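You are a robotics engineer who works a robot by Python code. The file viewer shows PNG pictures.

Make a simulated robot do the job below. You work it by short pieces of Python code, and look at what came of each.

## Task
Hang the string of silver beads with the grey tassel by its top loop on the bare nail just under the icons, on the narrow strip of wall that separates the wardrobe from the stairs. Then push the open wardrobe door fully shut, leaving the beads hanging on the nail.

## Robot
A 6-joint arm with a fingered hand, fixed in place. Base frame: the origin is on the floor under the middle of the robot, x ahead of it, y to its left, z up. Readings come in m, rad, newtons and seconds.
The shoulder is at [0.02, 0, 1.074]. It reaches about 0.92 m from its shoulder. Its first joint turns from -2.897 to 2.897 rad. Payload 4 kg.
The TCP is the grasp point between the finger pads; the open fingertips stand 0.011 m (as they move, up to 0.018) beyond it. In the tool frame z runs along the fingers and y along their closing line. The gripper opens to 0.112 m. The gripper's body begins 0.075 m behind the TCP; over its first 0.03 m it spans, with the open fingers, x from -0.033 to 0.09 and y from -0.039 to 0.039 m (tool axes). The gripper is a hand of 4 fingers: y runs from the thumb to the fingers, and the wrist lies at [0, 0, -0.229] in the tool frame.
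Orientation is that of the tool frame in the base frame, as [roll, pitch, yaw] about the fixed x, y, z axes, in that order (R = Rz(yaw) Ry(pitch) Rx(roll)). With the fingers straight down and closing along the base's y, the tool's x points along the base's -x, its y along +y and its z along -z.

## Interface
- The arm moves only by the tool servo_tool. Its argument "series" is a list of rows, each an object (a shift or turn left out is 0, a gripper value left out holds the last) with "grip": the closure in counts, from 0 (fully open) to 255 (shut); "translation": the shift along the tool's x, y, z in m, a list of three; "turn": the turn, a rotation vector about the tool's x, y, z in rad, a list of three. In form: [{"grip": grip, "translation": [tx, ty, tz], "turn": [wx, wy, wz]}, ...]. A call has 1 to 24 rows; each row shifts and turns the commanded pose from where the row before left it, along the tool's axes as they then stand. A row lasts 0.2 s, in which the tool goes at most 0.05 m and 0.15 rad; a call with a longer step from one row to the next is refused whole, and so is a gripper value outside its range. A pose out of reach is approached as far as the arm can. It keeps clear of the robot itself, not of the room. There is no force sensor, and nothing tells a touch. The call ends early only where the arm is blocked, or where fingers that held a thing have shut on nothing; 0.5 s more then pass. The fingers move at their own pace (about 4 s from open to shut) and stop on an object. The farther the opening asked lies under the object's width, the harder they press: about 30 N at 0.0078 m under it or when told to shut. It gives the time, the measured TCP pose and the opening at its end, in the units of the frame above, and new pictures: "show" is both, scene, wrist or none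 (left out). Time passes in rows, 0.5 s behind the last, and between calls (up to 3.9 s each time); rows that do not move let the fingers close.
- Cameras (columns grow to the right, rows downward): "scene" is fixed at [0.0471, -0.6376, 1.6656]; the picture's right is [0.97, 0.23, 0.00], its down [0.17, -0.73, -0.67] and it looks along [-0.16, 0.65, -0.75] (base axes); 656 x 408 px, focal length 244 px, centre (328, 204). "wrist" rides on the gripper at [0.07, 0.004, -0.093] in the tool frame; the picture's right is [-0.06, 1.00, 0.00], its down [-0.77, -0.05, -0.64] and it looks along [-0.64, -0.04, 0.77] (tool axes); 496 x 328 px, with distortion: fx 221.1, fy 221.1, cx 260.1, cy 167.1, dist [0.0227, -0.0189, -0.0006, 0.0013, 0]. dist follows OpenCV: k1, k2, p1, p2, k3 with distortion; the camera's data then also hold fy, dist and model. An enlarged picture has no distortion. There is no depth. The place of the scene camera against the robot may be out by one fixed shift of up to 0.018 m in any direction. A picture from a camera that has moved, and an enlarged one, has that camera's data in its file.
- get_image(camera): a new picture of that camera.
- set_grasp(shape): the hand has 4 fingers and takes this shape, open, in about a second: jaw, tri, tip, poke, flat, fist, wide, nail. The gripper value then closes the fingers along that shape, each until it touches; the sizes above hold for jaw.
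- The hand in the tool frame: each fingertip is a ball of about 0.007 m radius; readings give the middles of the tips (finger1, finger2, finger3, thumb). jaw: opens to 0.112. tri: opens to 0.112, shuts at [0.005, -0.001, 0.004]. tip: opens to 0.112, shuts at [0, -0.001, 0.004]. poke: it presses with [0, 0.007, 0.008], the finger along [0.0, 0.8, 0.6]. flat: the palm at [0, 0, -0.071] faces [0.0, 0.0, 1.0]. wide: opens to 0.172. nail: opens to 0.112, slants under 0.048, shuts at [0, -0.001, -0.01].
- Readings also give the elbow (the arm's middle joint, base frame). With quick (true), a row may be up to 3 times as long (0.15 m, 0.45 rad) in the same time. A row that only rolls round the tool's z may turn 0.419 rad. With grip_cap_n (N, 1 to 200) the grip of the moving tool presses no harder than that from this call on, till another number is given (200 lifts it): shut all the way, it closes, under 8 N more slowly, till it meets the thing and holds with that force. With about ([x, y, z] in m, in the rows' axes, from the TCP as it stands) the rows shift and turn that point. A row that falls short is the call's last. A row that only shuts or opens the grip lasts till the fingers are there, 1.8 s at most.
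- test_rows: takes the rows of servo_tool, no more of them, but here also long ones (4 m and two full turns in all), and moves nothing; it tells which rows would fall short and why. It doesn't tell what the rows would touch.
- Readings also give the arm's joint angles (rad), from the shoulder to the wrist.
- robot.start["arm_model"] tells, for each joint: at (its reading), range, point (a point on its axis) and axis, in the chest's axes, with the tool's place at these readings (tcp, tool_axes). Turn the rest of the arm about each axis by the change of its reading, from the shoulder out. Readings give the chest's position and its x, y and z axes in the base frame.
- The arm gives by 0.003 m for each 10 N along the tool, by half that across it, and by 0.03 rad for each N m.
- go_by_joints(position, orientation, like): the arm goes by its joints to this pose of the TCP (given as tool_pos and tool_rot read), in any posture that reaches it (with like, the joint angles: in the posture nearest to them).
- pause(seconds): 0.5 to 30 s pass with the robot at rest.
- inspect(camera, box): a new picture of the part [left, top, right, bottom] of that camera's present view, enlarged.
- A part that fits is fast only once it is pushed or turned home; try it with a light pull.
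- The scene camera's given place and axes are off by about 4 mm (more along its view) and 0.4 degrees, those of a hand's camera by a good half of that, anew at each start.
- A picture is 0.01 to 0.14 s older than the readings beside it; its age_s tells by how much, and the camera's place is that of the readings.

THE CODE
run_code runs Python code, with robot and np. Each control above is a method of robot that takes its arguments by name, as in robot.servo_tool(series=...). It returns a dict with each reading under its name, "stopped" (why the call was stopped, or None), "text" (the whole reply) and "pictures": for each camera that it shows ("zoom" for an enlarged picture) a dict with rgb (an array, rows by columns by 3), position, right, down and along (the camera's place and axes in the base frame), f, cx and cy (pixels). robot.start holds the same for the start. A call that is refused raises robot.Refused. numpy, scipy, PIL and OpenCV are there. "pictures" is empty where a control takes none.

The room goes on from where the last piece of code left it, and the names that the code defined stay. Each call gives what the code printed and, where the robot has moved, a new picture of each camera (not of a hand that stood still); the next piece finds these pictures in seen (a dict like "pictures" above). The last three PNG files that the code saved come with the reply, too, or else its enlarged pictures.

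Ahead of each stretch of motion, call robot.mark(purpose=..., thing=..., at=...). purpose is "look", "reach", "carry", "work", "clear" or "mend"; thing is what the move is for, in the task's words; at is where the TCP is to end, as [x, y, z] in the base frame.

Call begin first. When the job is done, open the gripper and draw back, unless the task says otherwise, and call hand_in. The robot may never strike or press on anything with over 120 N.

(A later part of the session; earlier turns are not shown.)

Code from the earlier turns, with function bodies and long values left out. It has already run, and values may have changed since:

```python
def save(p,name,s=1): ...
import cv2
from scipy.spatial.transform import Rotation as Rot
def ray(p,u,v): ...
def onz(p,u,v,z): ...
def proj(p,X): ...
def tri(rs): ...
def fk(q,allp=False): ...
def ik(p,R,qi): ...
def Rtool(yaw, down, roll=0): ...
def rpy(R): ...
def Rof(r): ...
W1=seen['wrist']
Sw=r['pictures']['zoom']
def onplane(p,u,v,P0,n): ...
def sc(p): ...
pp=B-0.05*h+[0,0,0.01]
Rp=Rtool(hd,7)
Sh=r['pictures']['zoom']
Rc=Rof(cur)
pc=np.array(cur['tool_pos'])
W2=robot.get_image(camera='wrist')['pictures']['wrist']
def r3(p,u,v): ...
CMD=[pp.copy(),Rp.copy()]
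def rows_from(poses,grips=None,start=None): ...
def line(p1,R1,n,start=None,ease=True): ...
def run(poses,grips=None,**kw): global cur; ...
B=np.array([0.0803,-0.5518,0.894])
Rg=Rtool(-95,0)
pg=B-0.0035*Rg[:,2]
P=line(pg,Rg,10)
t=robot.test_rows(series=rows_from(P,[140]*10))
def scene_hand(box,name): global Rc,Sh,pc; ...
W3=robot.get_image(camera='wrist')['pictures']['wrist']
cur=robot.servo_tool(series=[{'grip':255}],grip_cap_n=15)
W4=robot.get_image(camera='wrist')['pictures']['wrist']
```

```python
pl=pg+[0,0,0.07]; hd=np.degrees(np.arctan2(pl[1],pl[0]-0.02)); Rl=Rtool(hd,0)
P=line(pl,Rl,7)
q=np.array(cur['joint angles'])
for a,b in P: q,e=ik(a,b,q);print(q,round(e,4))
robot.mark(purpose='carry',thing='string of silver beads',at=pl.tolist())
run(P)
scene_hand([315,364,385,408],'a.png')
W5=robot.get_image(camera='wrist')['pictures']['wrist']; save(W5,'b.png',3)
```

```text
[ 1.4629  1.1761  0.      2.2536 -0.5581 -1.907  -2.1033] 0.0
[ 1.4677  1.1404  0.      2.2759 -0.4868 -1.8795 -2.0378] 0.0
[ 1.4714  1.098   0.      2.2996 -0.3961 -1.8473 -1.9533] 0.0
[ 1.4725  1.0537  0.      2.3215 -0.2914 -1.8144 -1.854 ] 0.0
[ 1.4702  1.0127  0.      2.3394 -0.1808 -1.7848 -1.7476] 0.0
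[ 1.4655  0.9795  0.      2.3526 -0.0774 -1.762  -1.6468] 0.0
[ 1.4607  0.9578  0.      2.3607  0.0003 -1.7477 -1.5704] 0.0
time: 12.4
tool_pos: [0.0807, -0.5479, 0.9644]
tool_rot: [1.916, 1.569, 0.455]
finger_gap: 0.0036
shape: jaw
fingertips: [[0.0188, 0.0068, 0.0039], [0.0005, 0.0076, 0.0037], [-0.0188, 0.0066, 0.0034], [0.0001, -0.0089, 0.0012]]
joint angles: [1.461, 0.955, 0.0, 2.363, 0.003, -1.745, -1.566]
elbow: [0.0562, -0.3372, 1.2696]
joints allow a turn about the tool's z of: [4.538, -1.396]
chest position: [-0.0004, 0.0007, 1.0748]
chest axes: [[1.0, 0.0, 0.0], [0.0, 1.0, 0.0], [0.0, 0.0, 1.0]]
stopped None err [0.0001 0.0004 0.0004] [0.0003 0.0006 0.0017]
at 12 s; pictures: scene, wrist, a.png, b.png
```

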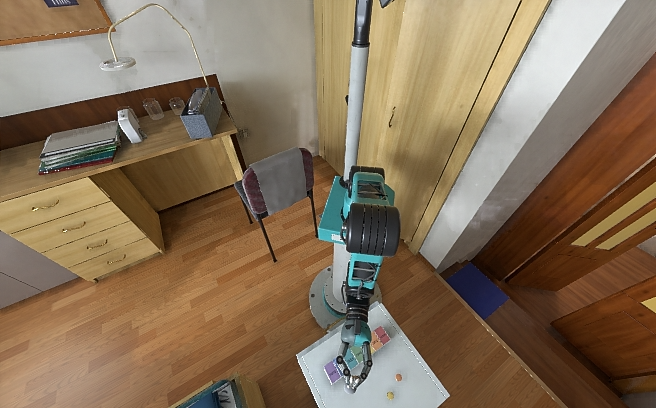

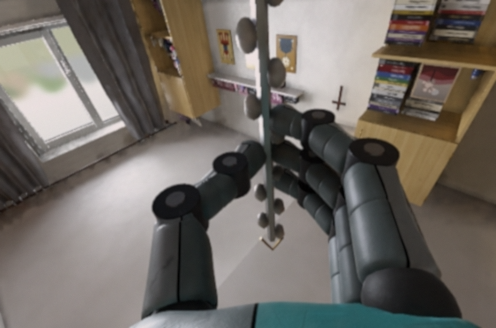

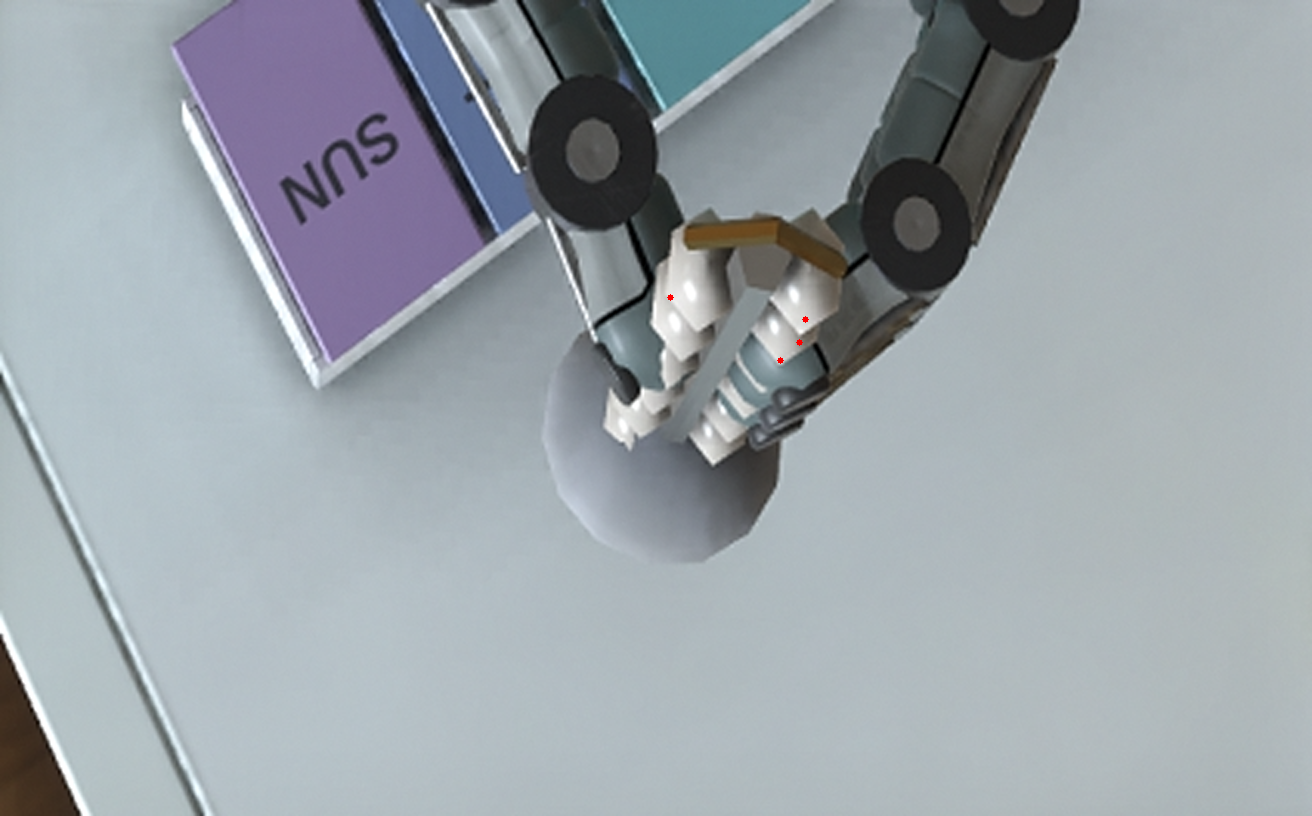

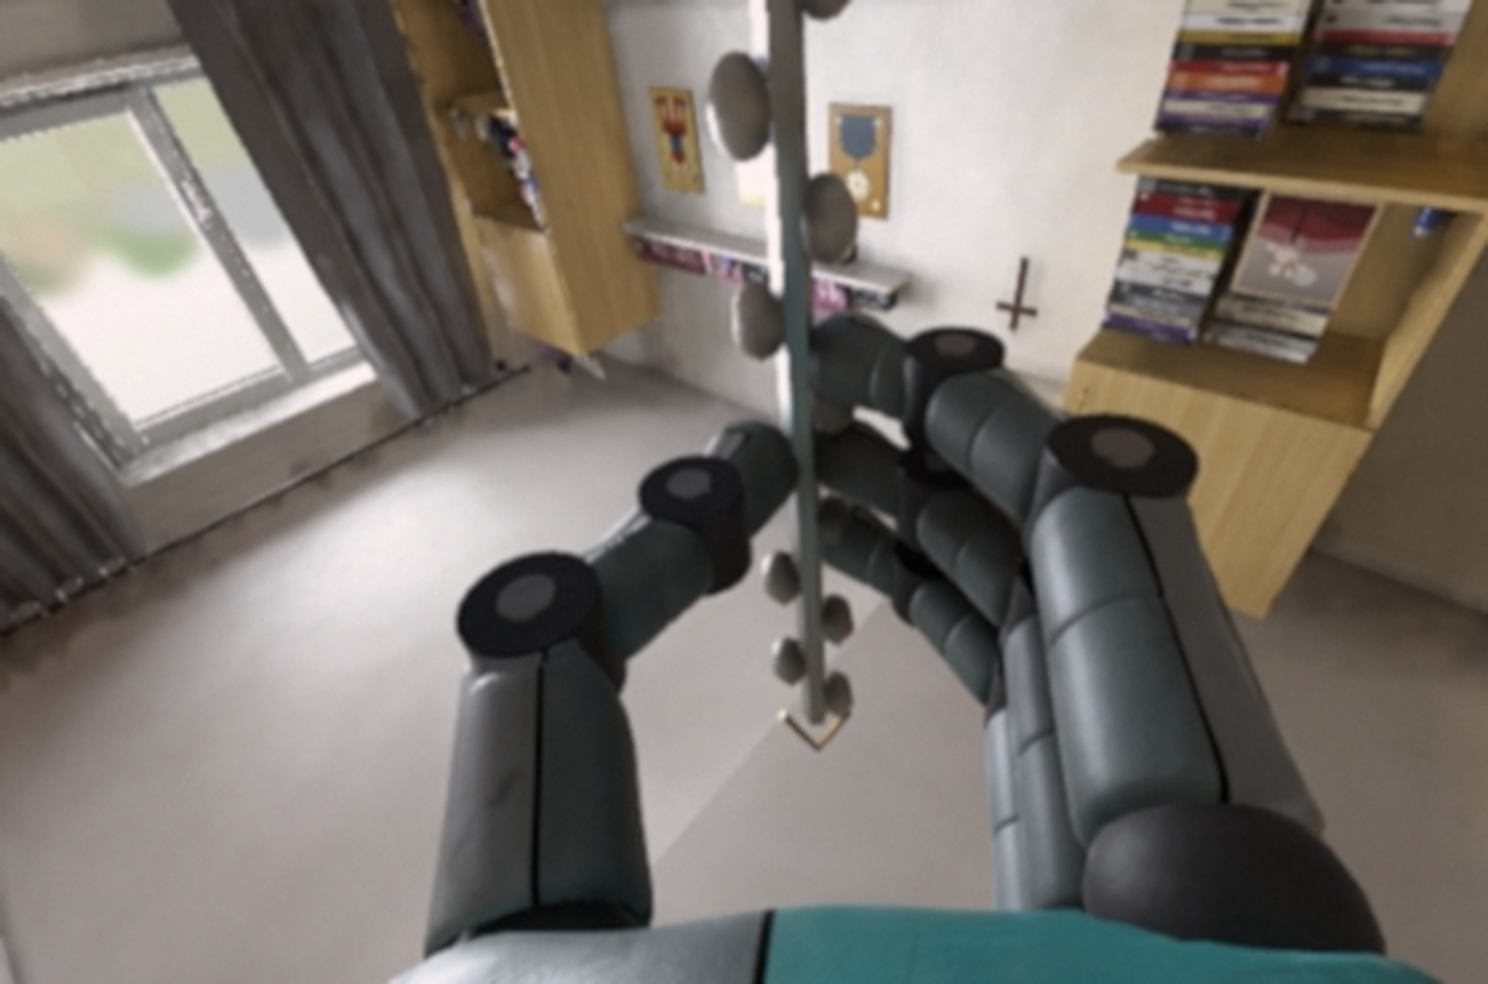

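```python
qc=np.array(cur['joint angles'])
for hdg,rr,z in [(12,0.5,1.43),(5,0.5,1.42),(18,0.48,1.45)]:
    p1=np.array([0.02+rr*np.cos(np.radians(hdg)),rr*np.sin(np.radians(hdg)),z]);R1=Rtool(hdg,0)
    q1,e=ik(p1,R1,[-0.2,0,0,1.8,0,-0.2,-1.57]);print(p1,q1,e)
    d=(p1-pl)/np.linalg.norm(p1-pl);dev=[]
    for s in np.linspace(0,1,11):
        p,R=fk(qc+(q1-qc)*s);dev.append(np.linalg.norm(np.cross(p-pl,d)))
        if hdg==12: print(p,R[:,0],(p[0]+p[1])/2**.5)
    print(max(dev))
```

```text
[0.5091 0.104  1.43  ] [-0.2092 -0.1746  0.      1.9787 -0.0003 -0.2334 -1.5708] 1.0461537995795723e-13
[ 0.0803 -0.5479  0.9644] [ 0.0015  0.0025 -1.    ] -0.33066497219055824
[ 0.1765 -0.5514  1.0024] [ 0.001   0.0024 -1.    ] -0.2651078539217598
[ 0.2733 -0.5333  1.0444] [ 0.0005  0.0023 -1.    ] -0.18383352591053395
[ 0.3652 -0.4935  1.0898] [ 0.0002  0.0021 -1.    ] -0.09070188509792866
[ 0.4466 -0.4334  1.1378] [-0.      0.0019 -1.    ] 0.009298916399348161
[ 0.5123 -0.3562  1.1875] [-0.0002  0.0016 -1.    ] 0.11039544396200403
[ 0.558  -0.2661  1.2382] [-0.0003  0.0014 -1.    ] 0.20646569684808713
[ 0.581  -0.1687  1.2889] [-0.0004  0.0011 -1.    ] 0.2915328779330264
[ 0.5798 -0.0703  1.3384] [-0.0004  0.0008 -1.    ] 0.3602720560982111
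[0.5551 0.0226 1.3858] [-0.0002  0.0004 -1.    ] 0.4084822113965152
[0.5091 0.104  1.43  ] [ 0.  0. -1.] 0.43347741959643143
0.2555713928070392
[0.5181 0.0436 1.42  ] [-0.0871 -0.1713  0.      2.0089 -0.0003 -0.2669 -1.5708] 1.8145780480553685e-10
0.22905450796277063
[0.4765 0.1483 1.45  ] [-0.3139 -0.2304  0.      1.9608 -0.0003 -0.1597 -1.5708] 6.367421514897765e-09
0.281971042554425
at 12 s; pictures: none, as the robot has not moved
```

```python
Rc=Rof(cur);pc=np.array(cur['tool_pos'])
CAMT={k:Rc.T@np.array(W5[k]) for k in('right','down','along')};CAMT['position']=Rc.T@(W5['position']-pc);print(CAMT)
def camat(p,R):
    c={k:v for k,v in W5.items() if k!='rgb'}
    for k in('right','down','along'): c[k]=R@CAMT[k]
    c['position']=p+R@CAMT['position'];return c
def pol(hdg,rr,z): return np.array([0.02+rr*np.cos(np.radians(hdg)),rr*np.sin(np.radians(hdg)),z])
for hdg,rr,z in [(12,0.5,1.47),(15,0.5,1.49),(15,0.53,1.49),(18,0.53,1.50)]:
    c=camat(pol(hdg,rr,z),Rtool(hdg,0))
    print(hdg,rr,z,[proj(c,[x,y,zz]).round().tolist() for x,y in[(0.52,0.435),(0.55,0.405),(0.58,0.375)] for zz in(1.56,1.68)])
for hdg,rr,z in [(-15,0.53,1.36),(-10,0.53,1.39)]:
    p1=pol(hdg,rr,z);R1=Rtool(hdg,0)
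    q1,e=ik(p1,R1,[-0.2,0,0,1.8,0,-0.2,-1.57]);print(p1,q1,e)
    d=(p1-pl)/np.linalg.norm(p1-pl)
    print(max(np.linalg.norm(np.cross(fk(qc+(q1-qc)*s)[0]-pl,d)) for s in np.linspace(0,1,11)))
```

```text
{'right': array([-0.0638,  0.998 , -0.0011]), 'down': array([-0.7644, -0.0495, -0.6428]), 'along': array([-0.6415, -0.0401,  0.766 ]), 'position': array([ 0.0698,  0.003 , -0.0932])}
12 0.5 1.47 [[575.0, 162.0], [508.0, 231.0], [527.0, 151.0], [470.0, 219.0], [480.0, 141.0], [435.0, 207.0]]
15 0.5 1.49 [[550.0, 139.0], [486.0, 214.0], [500.0, 130.0], [448.0, 203.0], [453.0, 122.0], [413.0, 193.0]]
15 0.53 1.49 [[576.0, 157.0], [503.0, 233.0], [523.0, 145.0], [462.0, 220.0], [471.0, 136.0], [425.0, 209.0]]
18 0.53 1.5 [[541.0, 141.0], [474.0, 220.0], [487.0, 132.0], [435.0, 209.0], [437.0, 124.0], [399.0, 200.0]]
[ 0.5319 -0.1372  1.36  ] [ 0.262  -0.0551  0.      2.0994 -0.0003 -0.4736 -1.5709] 2.9085060072087557e-09
0.1524684365767807
[ 0.5419 -0.092   1.39  ] [ 0.1747 -0.0786  0.      2.0205 -0.0003 -0.3712 -1.5709] 4.10900411392956e-11
0.17516910406612318
at 12 s; pictures: none, as the robot has not moved
```

```python
p1=pol(-10,0.53,1.39);R1=Rtool(-10,0);q1,e=ik(p1,R1,[0.17,0,0,2,0,-0.37,-1.57])
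p2=pol(19,0.5,1.51);R2=Rtool(19,0)
robot.mark(purpose='carry',thing='string of silver beads',at=p2.tolist())
cur=robot.go_by_joints(position=p1.tolist(),orientation=[0.0,np.pi/2,float(np.radians(-10))],like=q1.tolist());print(cur['text'])
CMD=[p1.copy(),R1.copy()]
if cur['stopped'] is None and cur['finger_gap']>0.002 and np.linalg.norm(Rot.from_matrix(R1.T@Rof(cur)).as_rotvec())<0.02:
    P=[]
    for i in range(1,10):
        s=i/9;s=0.5*s+0.5*(3*s*s-2*s**3)
        P.append((pol(-10+29*s,0.53-0.03*s,1.39+0.12*s),Rtool(-10+29*s,0)))
    run(P)
V1=robot.get_image(camera='wrist')['pictures']['wrist']; save(V1,'b.png',3)
```

```text
Traceback (most recent call last):
  File "code20", line 4, in <module>
    cur=robot.go_by_joints(position=p1.tolist(),orientation=[0.0,np.pi/2,float(np.radians(-10))],like=q1.tolist());print(cur['text'])
Refused: it found no way there; nothing moved
at 12 s; pictures: scene, wrist
```

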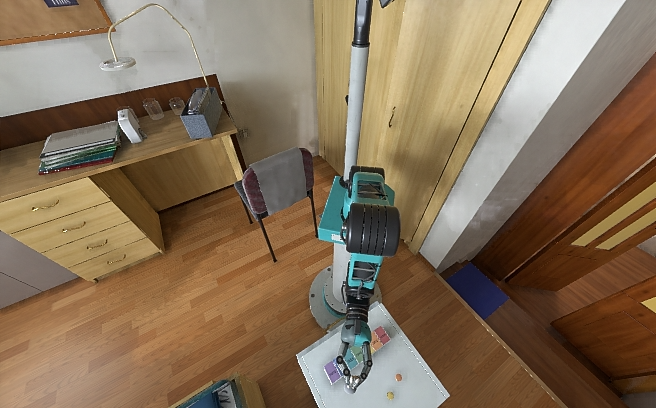

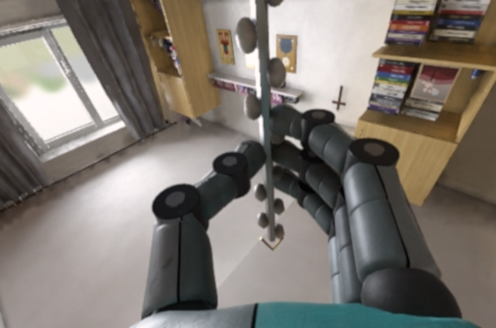

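```python
CMD=[pl.copy(),Rl.copy()]
r0=np.hypot(pl[0]-0.02,pl[1])
def arc(s): 
    h=hd+(19-hd)*s
    return pol(h,r0+(0.5-r0)*s**3,pl[2]+(1.51-pl[2])*s),Rtool(h,0)
w=np.array([0.35,0.7]+[1]*20+[0.7,0.35]);ss=np.cumsum(w)/w.sum()
P=[arc(s) for s in ss]
rows=rows_from(P);print(max(np.linalg.norm(r['translation']) for r in rows))
q=np.array(cur['joint angles'])
for a,b in P: q,e=ik(a,b,q);print(a,q,round(e,4))
t=robot.test_rows(series=rows);print(t['text'])
```

```text
0.05109530587363291
[ 0.0961 -0.5464  0.9726] [ 1.4323  0.9314  0.      2.3699  0.0003 -1.7306 -1.5704] 0.0
[ 0.127  -0.5412  0.9899] [ 1.3756  0.8781  0.      2.3862  0.0004 -1.6936 -1.5704] 0.0
[ 0.1705 -0.5307  1.0146] [ 1.2944  0.8011  0.      2.4046  0.0004 -1.635  -1.5703] 0.0
[ 0.213  -0.5167  1.0394] [ 1.2133  0.7235  0.      2.4171  0.0006 -1.5699 -1.5702] 0.0
[ 0.2541 -0.4992  1.0641] [ 1.1322  0.646   0.      2.4235  0.0008 -1.4989 -1.57  ] 0.0
[ 0.2936 -0.4783  1.0888] [ 1.0509  0.5693  0.      2.424   0.0015 -1.4226 -1.5693] 0.0
[ 0.3312 -0.4542  1.1135] [ 0.9678  0.4942  0.      2.4186  0.0096 -1.3421 -1.5614] 0.0
[ 0.3666 -0.427   1.1382] [ 0.8896  0.4214  0.      2.4075 -0.0022 -1.2582 -1.5728] 0.0
[ 0.3995 -0.3969  1.1629] [ 0.8082  0.3517  0.      2.3908 -0.001  -1.1718 -1.5717] 0.0
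[ 0.4296 -0.3642  1.1876] [ 0.727   0.2857  0.      2.3689 -0.0007 -1.0839 -1.5713] 0.0
[ 0.4567 -0.329   1.2123] [ 0.6459  0.2237  0.      2.3421 -0.0005 -0.9951 -1.5712] 0.0
[ 0.4806 -0.2917  1.237 ] [ 0.5647  0.1662  0.      2.3106 -0.0004 -0.9062 -1.5711] 0.0
[ 0.501  -0.2525  1.2617] [ 0.4836  0.1134  0.      2.2748 -0.0004 -0.8176 -1.571 ] 0.0
[ 0.5178 -0.2119  1.2864] [ 0.4025  0.0654  0.      2.235  -0.0003 -0.7296 -1.571 ] 0.0
[ 0.5308 -0.17    1.3111] [ 0.3214  0.022   0.      2.1913 -0.0003 -0.6426 -1.5709] 0.0
[ 0.54   -0.1273  1.3358] [ 0.2403 -0.0166  0.      2.1439 -0.0003 -0.5566 -1.5709] 0.0
[ 0.5452 -0.0842  1.3605] [ 0.1592 -0.0508  0.      2.0931 -0.0003 -0.4715 -1.5709] 0.0
[ 0.5463 -0.0411  1.3852] [ 0.0781 -0.0807  0.      2.0388 -0.0003 -0.3874 -1.5709] 0.0
[0.5435 0.0017 1.4099] [-0.003  -0.1063  0.      1.9811 -0.0003 -0.3041 -1.5708] 0.0
[0.5367 0.0436 1.4346] [-0.0841 -0.1279  0.      1.92   -0.0003 -0.2214 -1.5708] 0.0
[0.5261 0.0845 1.4594] [-0.1652 -0.1457  0.      1.8553 -0.0003 -0.139  -1.5708] 0.0
[0.5117 0.1237 1.4841] [-0.2463 -0.1596  0.      1.7869 -0.0003 -0.0566 -1.5708] 0.0
[0.4995 0.15   1.5014] [-0.303  -0.1671  0.      1.7366 -0.0003  0.0013 -1.5708] 0.0
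[0.4928 0.1628 1.51  ] [-0.3314 -0.1702  0.      1.7106 -0.0003  0.0303 -1.5708] 0.0
every row is in reach
fingertips at the last pose, as now bent (base frame): [[0.494, 0.171, 1.49], [0.494, 0.171, 1.509], [0.494, 0.171, 1.528], [0.498, 0.155, 1.509]]
at 12 s; pictures: scene, wrist
```

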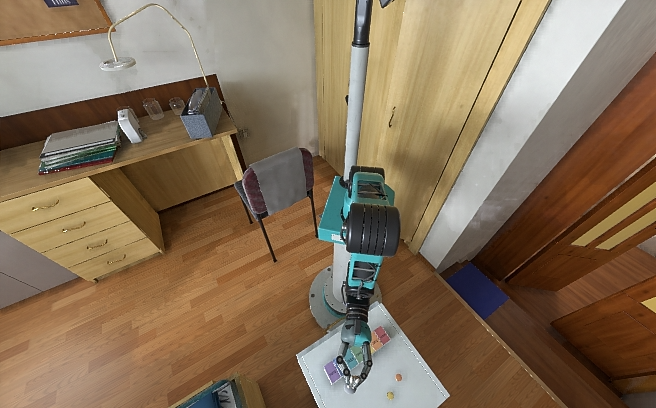

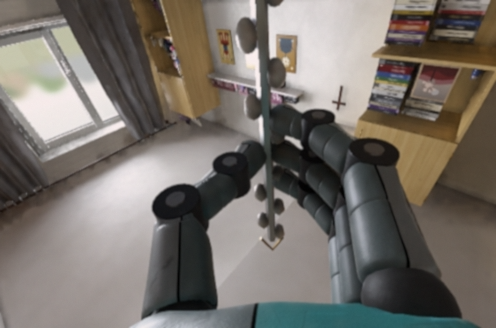

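```python
w=np.array([0.5,0.9]+[1]*20+[0.9,0.5]);ss=np.cumsum(w)/w.sum()
P=[arc(s) for s in ss]
rows=rows_from(P);print(max(np.linalg.norm(r['translation']) for r in rows))
robot.mark(purpose='carry',thing='string of silver beads',at=P[-1][0].tolist())
run(P)
V1=robot.get_image(camera='wrist')['pictures']['wrist']; save(V1,'b.png',3)
```

```text
0.049526355687004815
time: 17.8
tool_pos: [0.4922, 0.1647, 1.5103]
tool_rot: [2.591, 1.569, 2.922]
finger_gap: 0.0041
shape: jaw
fingertips: [[0.0193, 0.005, 0.0044], [-0.0001, 0.0065, 0.0036], [-0.0192, 0.005, 0.0044], [0.0001, -0.0089, 0.0012]]
joint angles: [-0.346, -0.168, 0.0, 1.705, 0.017, 0.035, -1.571]
elbow: [-0.0079, -0.0111, 1.4606]
joints allow a turn about the tool's z of: [4.538, -1.396]
chest position: [-0.0004, 0.0007, 1.0748]
chest axes: [[1.0, 0.0, 0.0], [0.0, 1.0, 0.0], [0.0, 0.0, 1.0]]
stopped None err [-0.0006  0.0019  0.0003] [0.0006 0.0015 0.0009]
at 18 s; pictures: scene, wrist, b.png
```

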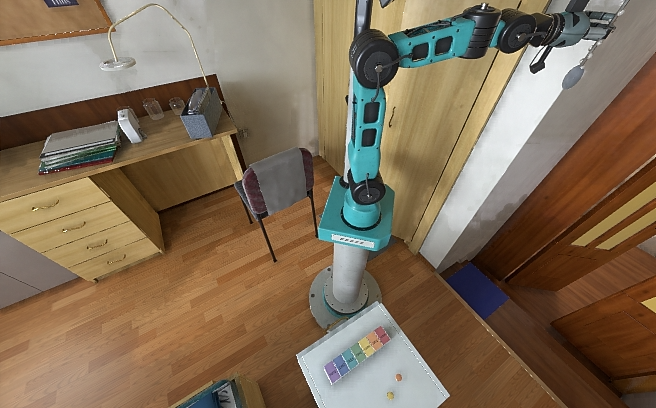

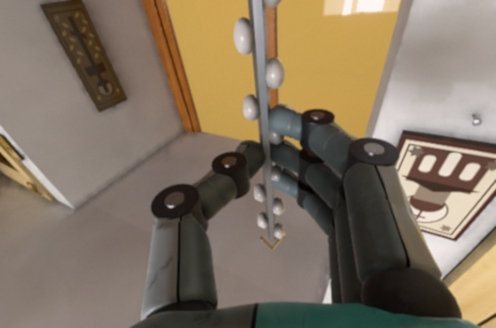

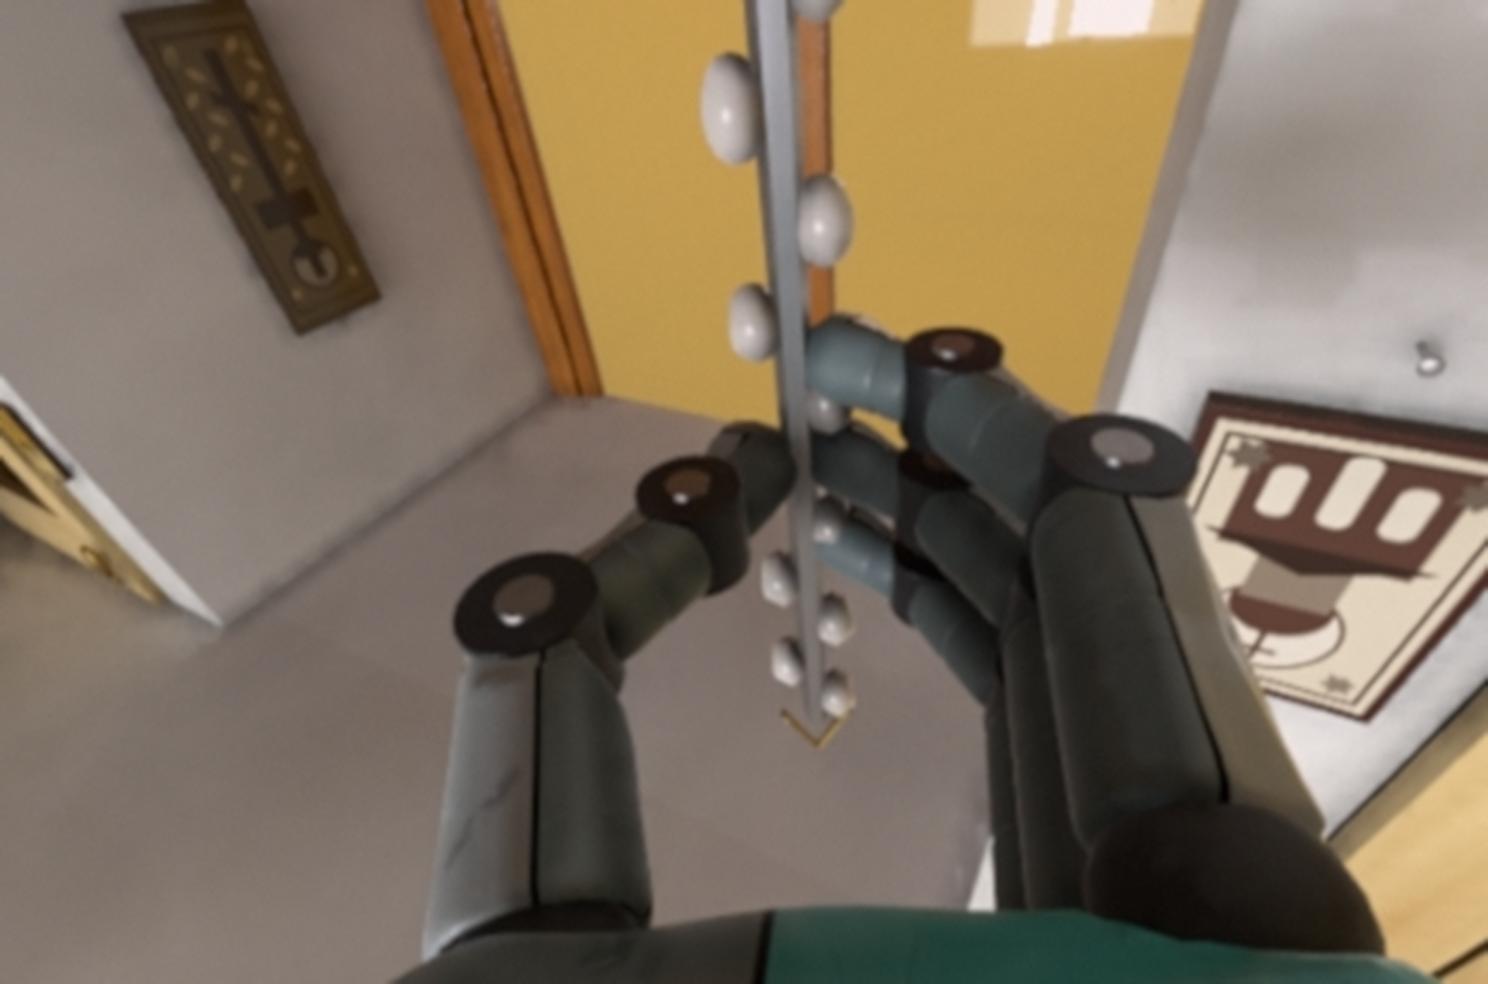

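```python
r=robot.inspect(camera='wrist',box=[413,92,496,147]); V1a=r['pictures']['zoom'];save(V1a,'a.png',3)
print({a:b for a,b in V1a.items() if a!='rgb'})
r=robot.inspect(camera='wrist',box=[231,205,314,260]); V1b=r['pictures']['zoom'];save(V1b,'b.png',3)
r=robot.inspect(camera='scene',box=[500,0,656,100]); S1=r['pictures']['zoom'];save(S1,'c.png',2)
nW=np.array([1,1,0])/2**.5; tW=np.array([-1,1,0])/2**.5
def wc(X): return np.array([X@nW,X@tW,X[2]])
def cw(a): return a[0]*nW+a[1]*tW+np.array([0,0,a[2]])
for D in (0.64,0.66,0.68):
    print(D,wc(onplane(V1,1429/3,363/3,D*nW,nW)),wc(onplane(V1,1422/3,345/3,D*nW,nW)),wc(onplane(V1,1240/3,0/3,D*nW,nW)),wc(onplane(V1,1120/3,410/3,D*nW,nW)))
for D in (0.66,0.67,0.68):
    print(D,[wc(onplane(sc(Sw),u/1.5,v/1.5,D*nW,nW)) for u,v in[(897,0),(468,610),(444,0),(125,610)]])
```

```text
{'position': array([0.4029, 0.1401, 1.4397]), 'right': array([-0.3227,  0.9443,  0.0648]), 'down': array([-0.5898, -0.2542,  0.7665]), 'along': array([0.7403, 0.2092, 0.639 ]), 'f': 1304.2, 'cx': -891.9, 'cy': 441.0, 'age_s': 0.047}
0.64 [ 0.64   -0.0926  1.5537] [ 0.64   -0.0968  1.5482] [ 0.64   -0.1746  1.4592] [ 0.64   -0.1733  1.5884]
0.66 [ 0.66   -0.0853  1.5626] [ 0.66   -0.0898  1.5567] [ 0.66   -0.1737  1.4607] [ 0.66   -0.1724  1.6001]
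0.68 [ 0.68   -0.078   1.5715] [ 0.68   -0.0829  1.5651] [ 0.68   -0.1728  1.4622] [ 0.68   -0.1714  1.6117]
0.66 [array([ 0.66  , -0.1828,  1.5455]), array([ 0.66  , -0.184 ,  1.2844]), array([ 0.66  , -0.0136,  1.5242]), array([ 0.66  , -0.0169,  1.2175])]
0.67 [array([ 0.67  , -0.1802,  1.5444]), array([ 0.67  , -0.1813,  1.2809]), array([ 0.67  , -0.0094,  1.5229]), array([ 0.67  , -0.0126,  1.2133])]
0.68 [array([ 0.68  , -0.1775,  1.5433]), array([ 0.68  , -0.1786,  1.2774]), array([ 0.68  , -0.0051,  1.5215]), array([ 0.68  , -0.0084,  1.2092])]
at 18 s; pictures: a.png, b.png, c.png
```

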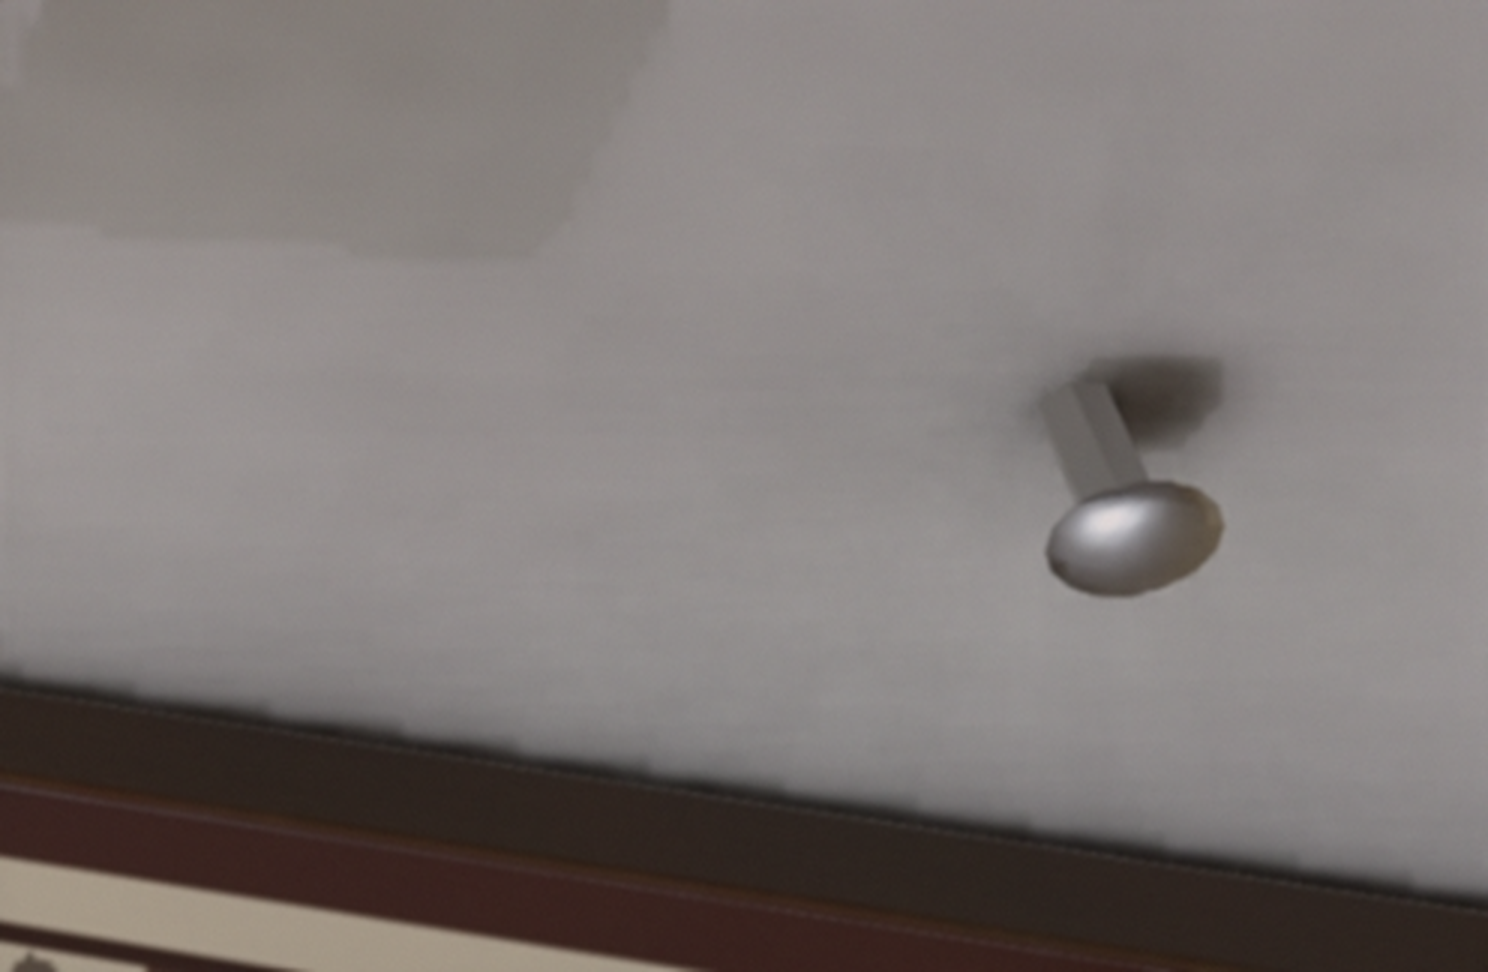

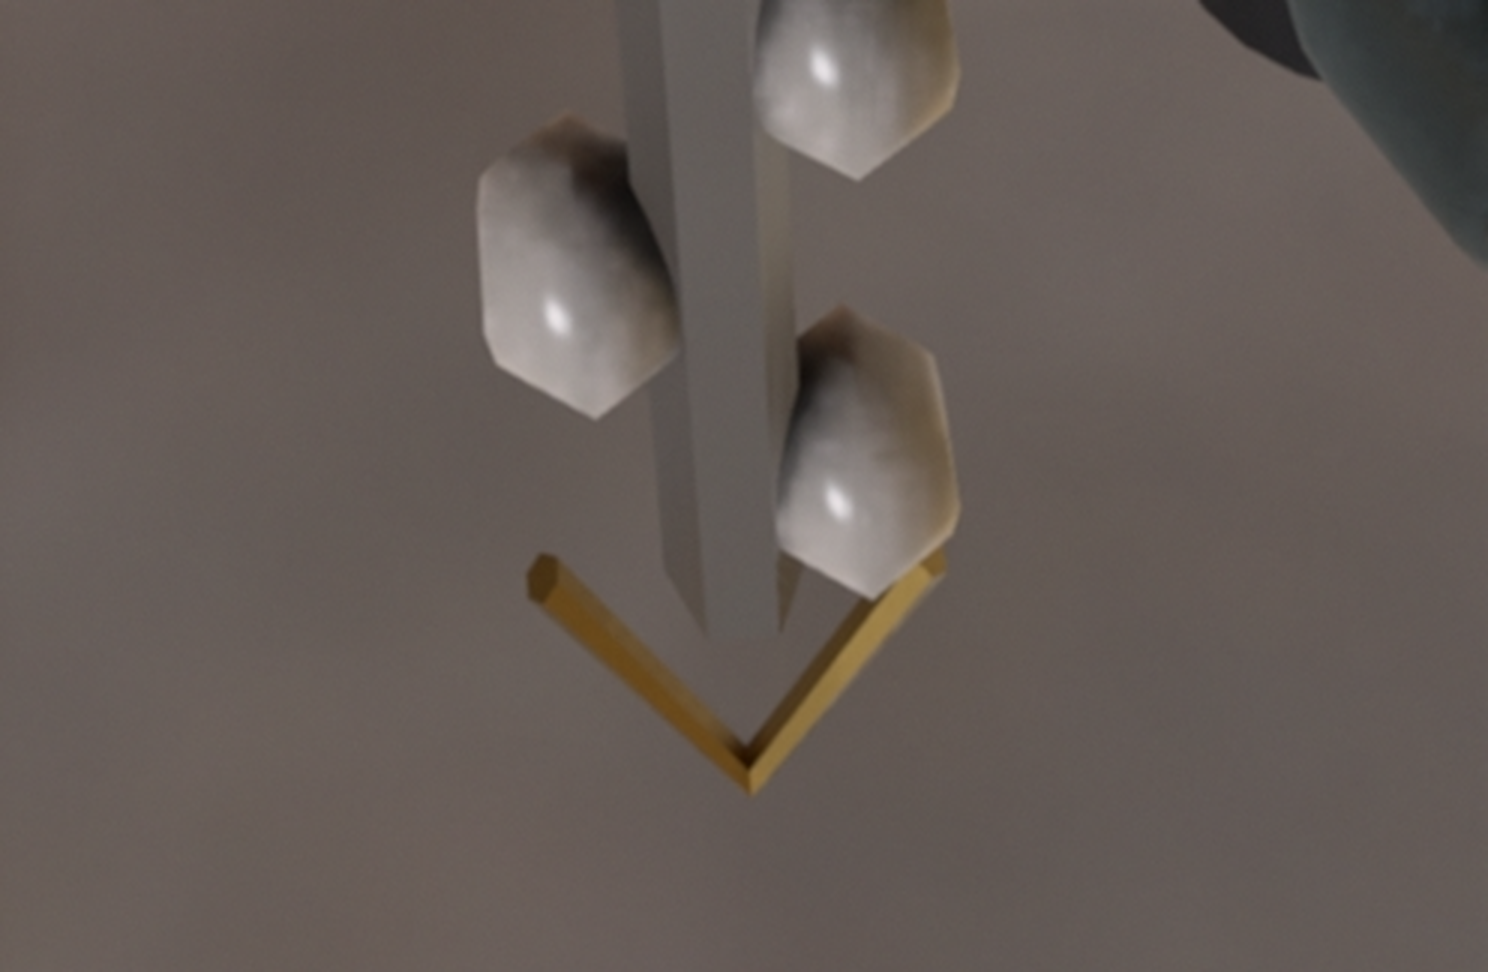

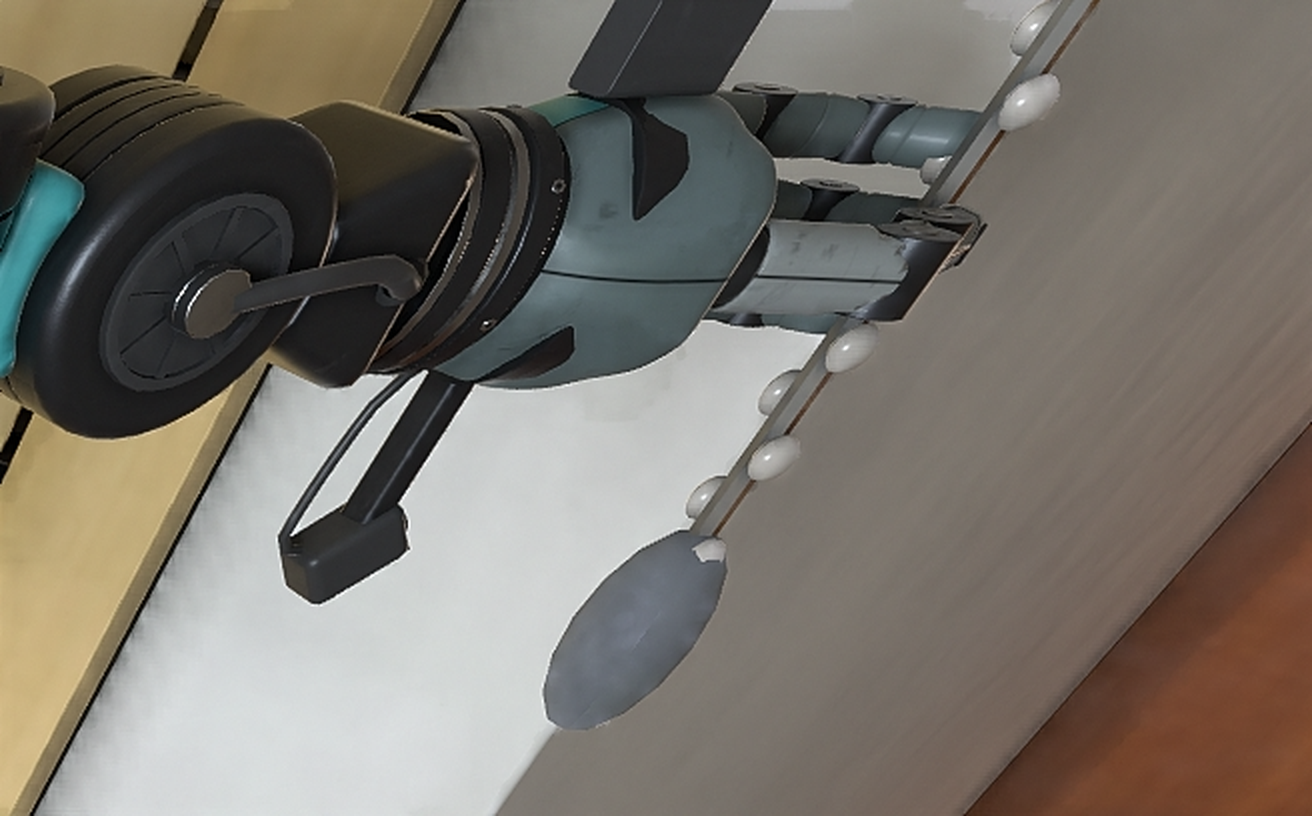

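```python
for n_,W in dict(W1=W1,W2=W2,W3=W3,W4=W4,W5=W5,V1=V1).items():
    print(n_,W['position'],W['right'],W['along'])
r=robot.inspect(camera='wrist',box=[330,105,496,215]); V1c=r['pictures']['zoom'];save(V1c,'a.png',3)
r=robot.inspect(camera='wrist',box=[330,150,496,260]); V1d=r['pictures']['zoom'];save(V1d,'b.png',3)
r=robot.inspect(camera='wrist',box=[0,0,248,164]); V1e=r['pictures']['zoom']
r=robot.inspect(camera='wrist',box=[248,0,496,164]); V1f=r['pictures']['zoom']
r=robot.inspect(camera='wrist',box=[180,0,346,110]); V1g=r['pictures']['zoom']
r=robot.inspect(camera='wrist',box=[180,80,346,190]); V1h=r['pictures']['zoom'];save(V1h,'c.png',3)
sift=cv2.SIFT_create(contrastThreshold=0.02)
def feats(W):
    g=cv2.cvtColor(W['rgb'],cv2.COLOR_RGB2GRAY)
    return sift.detectAndCompute(g,None)
def matches(A,Bv):
    ka,da=feats(A);kb,db=feats(Bv)
    m=cv2.BFMatcher().knnMatch(da,db,k=2)
    return [(ka[a.queryIdx].pt,kb[a.trainIdx].pt) for a,b in m if a.distance<0.7*b.distance]
for (na,A),(nb,Bv) in [(('1',W1),('2',W2)),(('2',W2),('3',W3)),(('3',W3),('5',W5)),(('1',W1),('3',W3))]:
    M=matches(A,Bv);es=[]
    bl=Bv['position']-A['position'];bl/=np.linalg.norm(bl)
    for a,b in M:
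        d1=ray(A,*a)[1];d2=ray(Bv,*b)[1]
        if d1@d2>0.98:
            nn=np.cross(bl,d1);nn/=np.linalg.norm(nn);es.append(nn@d2)
    es=np.array(es);es=es[abs(es)<0.02];print(na,nb,len(M),len(es),np.median(es),es.std())
M=np.array(matches(W3,W4));d=M[:,1]-M[:,0];d=d[np.linalg.norm(d,axis=1)<1.5];print(np.median(d,0),len(d))
```

```text
W1 [ 0.0723 -0.3271  1.0097] [0.995  0.0931 0.0367] [ 0.0987 -0.9729 -0.2092]
W2 [ 0.0676 -0.4033  0.8445] [0.9929 0.0987 0.0662] [ 0.047  -0.8376  0.5443]
W3 [ 0.093  -0.4556  0.8225] [ 0.9938 -0.0895  0.0649] [-0.1103 -0.7592  0.6415]
W4 [ 0.093  -0.4554  0.8225] [ 0.9939 -0.0889  0.0651] [-0.1099 -0.7595  0.6412]
W5 [ 0.0736 -0.4549  0.8947] [0.9918 0.1104 0.0655] [ 0.043  -0.7663  0.641 ]
V1 [0.4029 0.1401 1.4397] [-0.3227  0.9443  0.0648] [0.7403 0.2092 0.639 ]
1 2 57 34 -0.0002872882250816957 0.0012511771536265026
2 3 77 58 0.0016082352330998324 0.0035511914099679823
3 5 139 103 3.469898221332325e-05 0.00338769418552255
1 3 31 14 0.0018475347281348324 0.0023849306449152826
[-0.1237 -0.0016] 240
at 18 s; pictures: a.png, b.png, c.png
```

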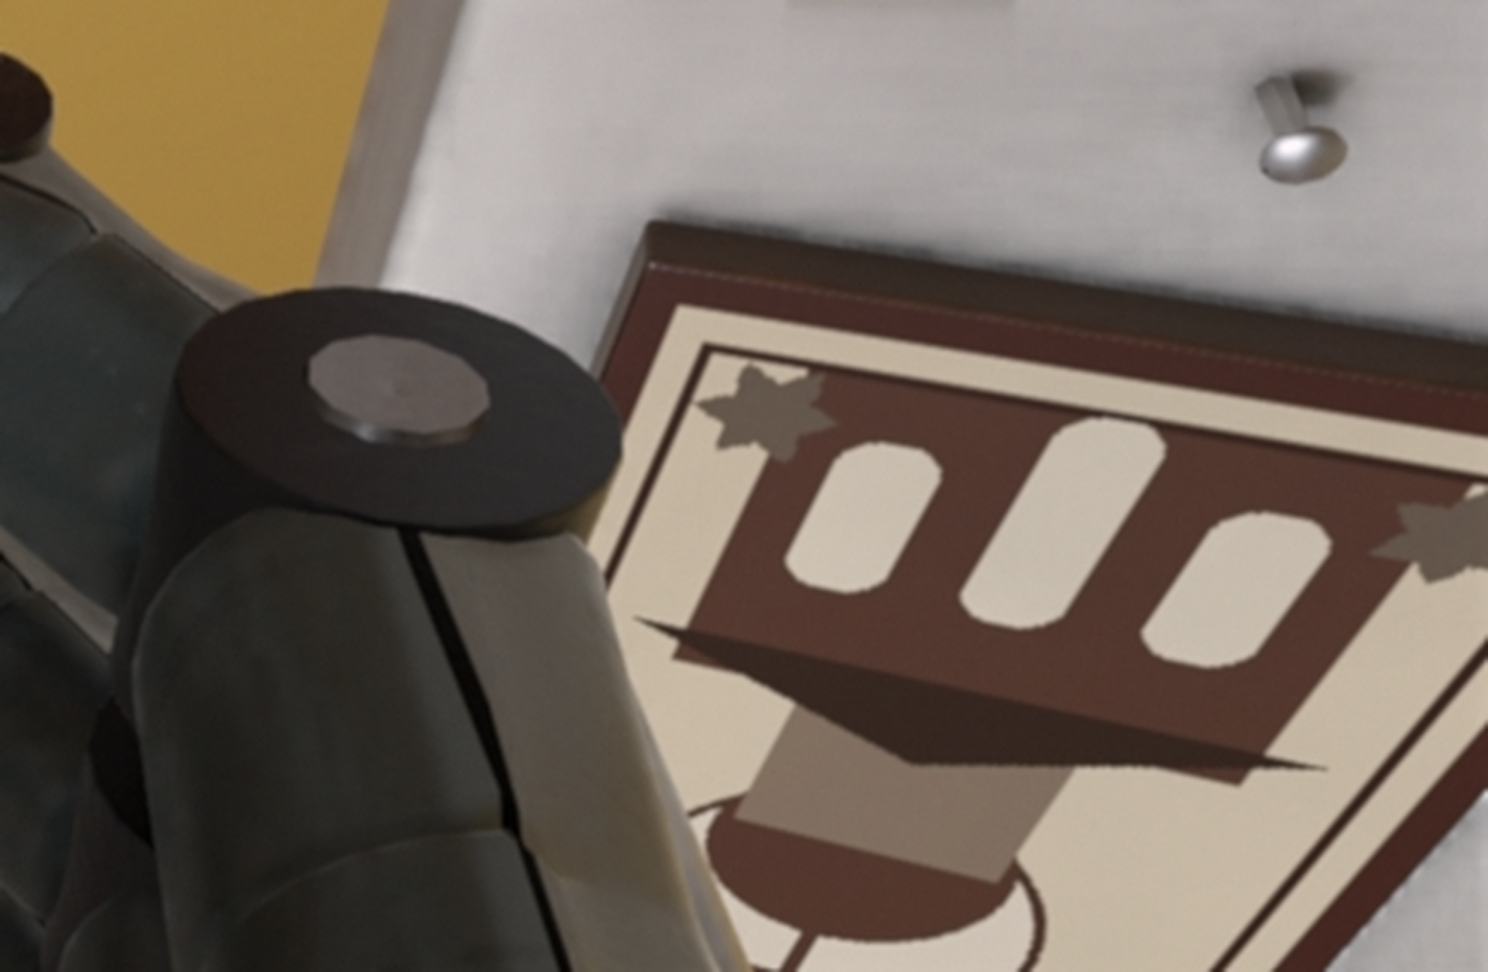

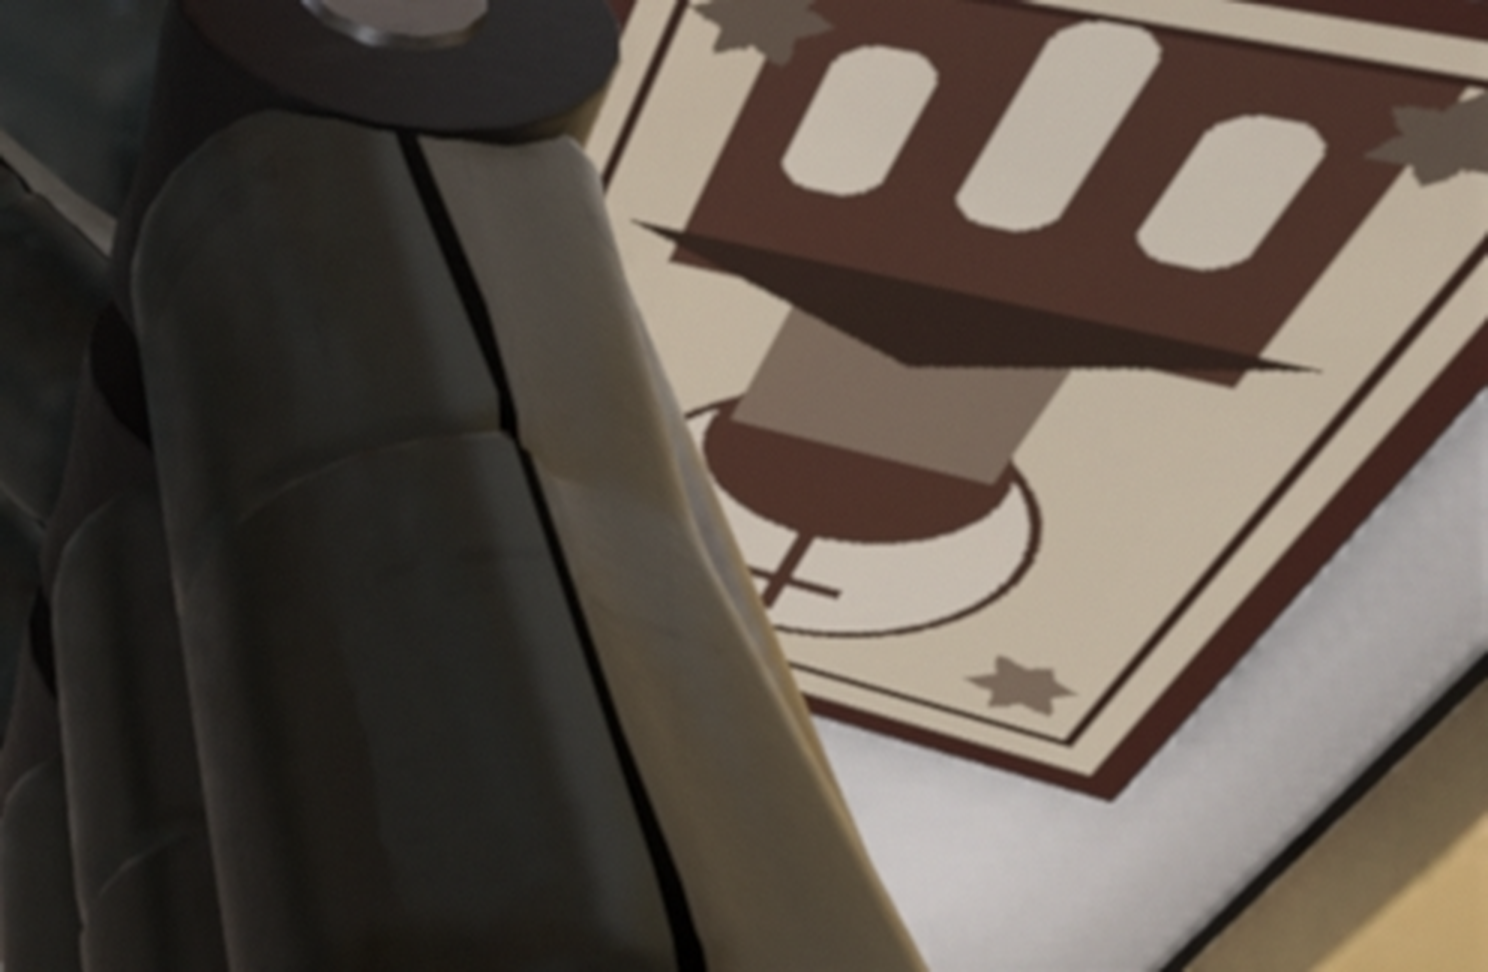

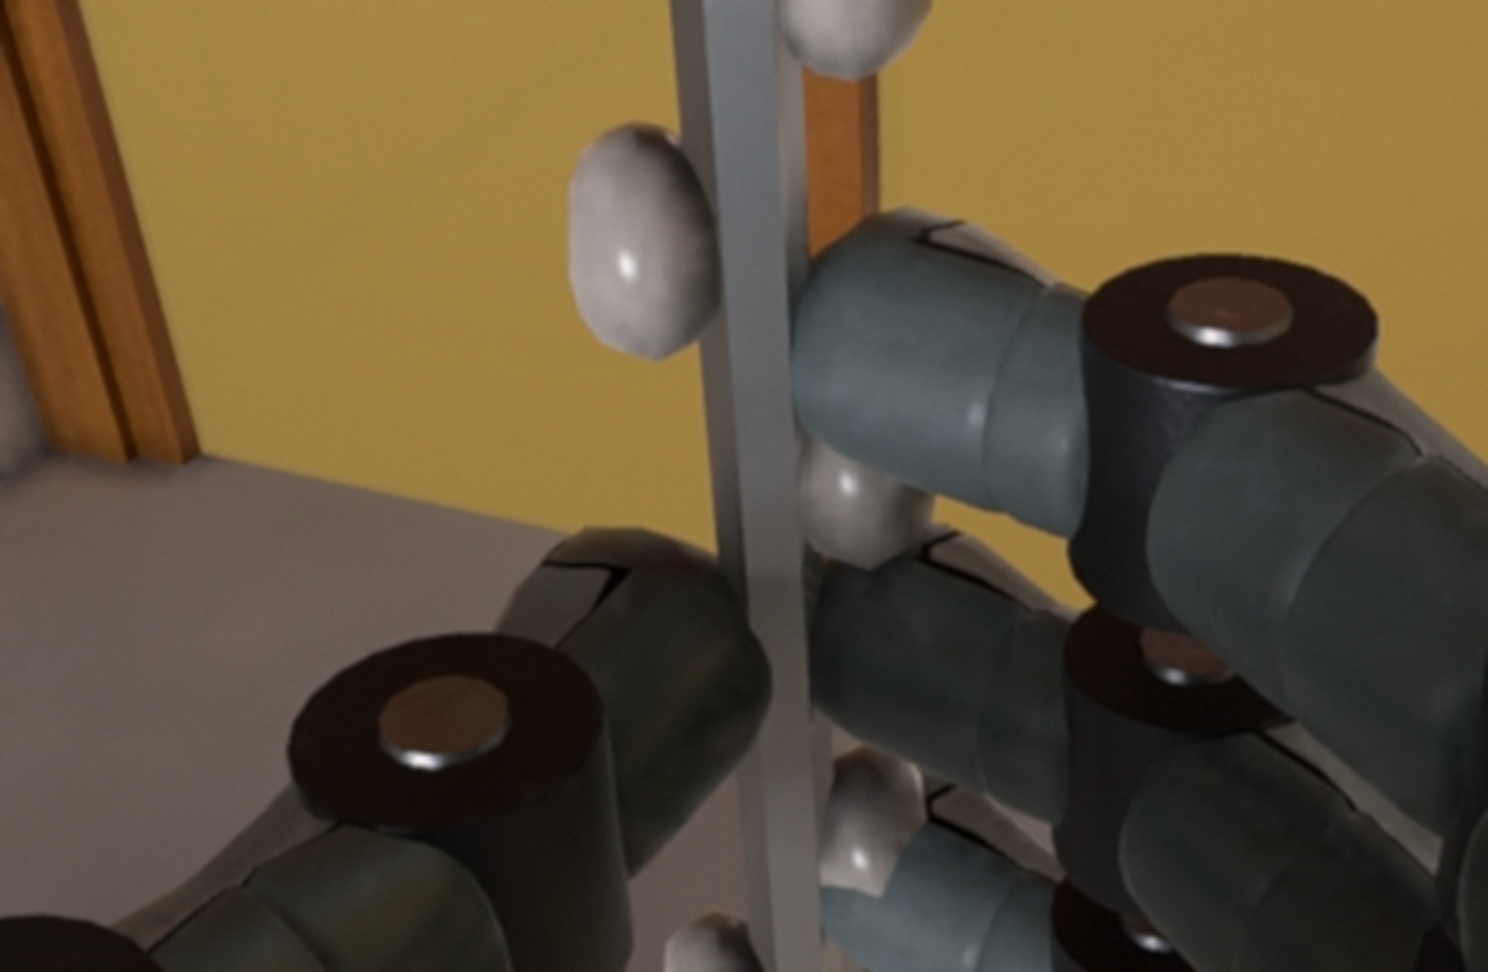

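```python
p3=cw([0.54,-0.078,1.512]);R3=Rtool(49,0)
c=camat(p3,R3);print([proj(c,cw(a)) for a in([0.65,-0.089,1.558],[0.665,-0.0835,1.565],[0.68,-0.078,1.5715])])
P=line(p3,R3,8)
q=np.array(cur['joint angles'])
for a,b in P: q,e=ik(a,b,q);print(q,round(e,4))
robot.mark(purpose='carry',thing='string of silver beads',at=p3.tolist())
run(P)
V2=robot.get_image(camera='wrist')['pictures']['wrist']; save(V2,'b.png',3)
r=robot.inspect(camera='wrist',box=[200,100,283,155]); V2a=r['pictures']['zoom'];save(V2a,'a.png',3)
```

```text
[array([246.2025, 128.2466]), array([251.4823, 126.5226]), array([256.0839, 124.6333])]
[-0.3369 -0.1692  0.      1.7092 -0.0388  0.0307 -1.5696] 0.0
[-0.3449 -0.1653  0.      1.7047 -0.0932  0.0311 -1.5679] 0.0
[-0.3549 -0.1565  0.      1.6957 -0.1578  0.0311 -1.5658] 0.0
[-0.3668 -0.1421  0.      1.6812 -0.2268  0.0308 -1.5636] 0.0
[-0.3801 -0.1226  0.      1.6614 -0.2943  0.0305 -1.5615] 0.0
[-0.3938 -0.1001  0.      1.6383 -0.3553  0.0305 -1.5594] 0.0
[-0.4063 -0.0779  0.      1.615  -0.4052  0.031  -1.5575] 0.0
[-0.4158 -0.0605  0.      1.5962 -0.4398  0.0317 -1.5558] 0.0
time: 19.9
tool_pos: [0.4361, 0.3283, 1.5102]
tool_rot: [-1.857, 1.57, -1.0]
finger_gap: 0.0041
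shape: jaw
fingertips: [[0.0193, 0.005, 0.0044], [-0.0001, 0.0065, 0.0036], [-0.0192, 0.005, 0.0044], [0.0001, -0.0089, 0.0012]]
joint angles: [-0.424, -0.061, 0.0, 1.604, -0.431, 0.026, -1.56]
elbow: [0.0325, 0.0041, 1.4645]
joints allow a turn about the tool's z of: [4.538, -1.396]
chest position: [-0.0004, 0.0007, 1.0748]
chest axes: [[1.0, 0.0, 0.0], [0.0, 1.0, 0.0], [0.0, 0.0, 1.0]]
stopped None err [-0.0009  0.0016 -0.0018] [-0.0018  0.0002 -0.0008]
at 20 s; pictures: scene, wrist, b.png, a.png
```

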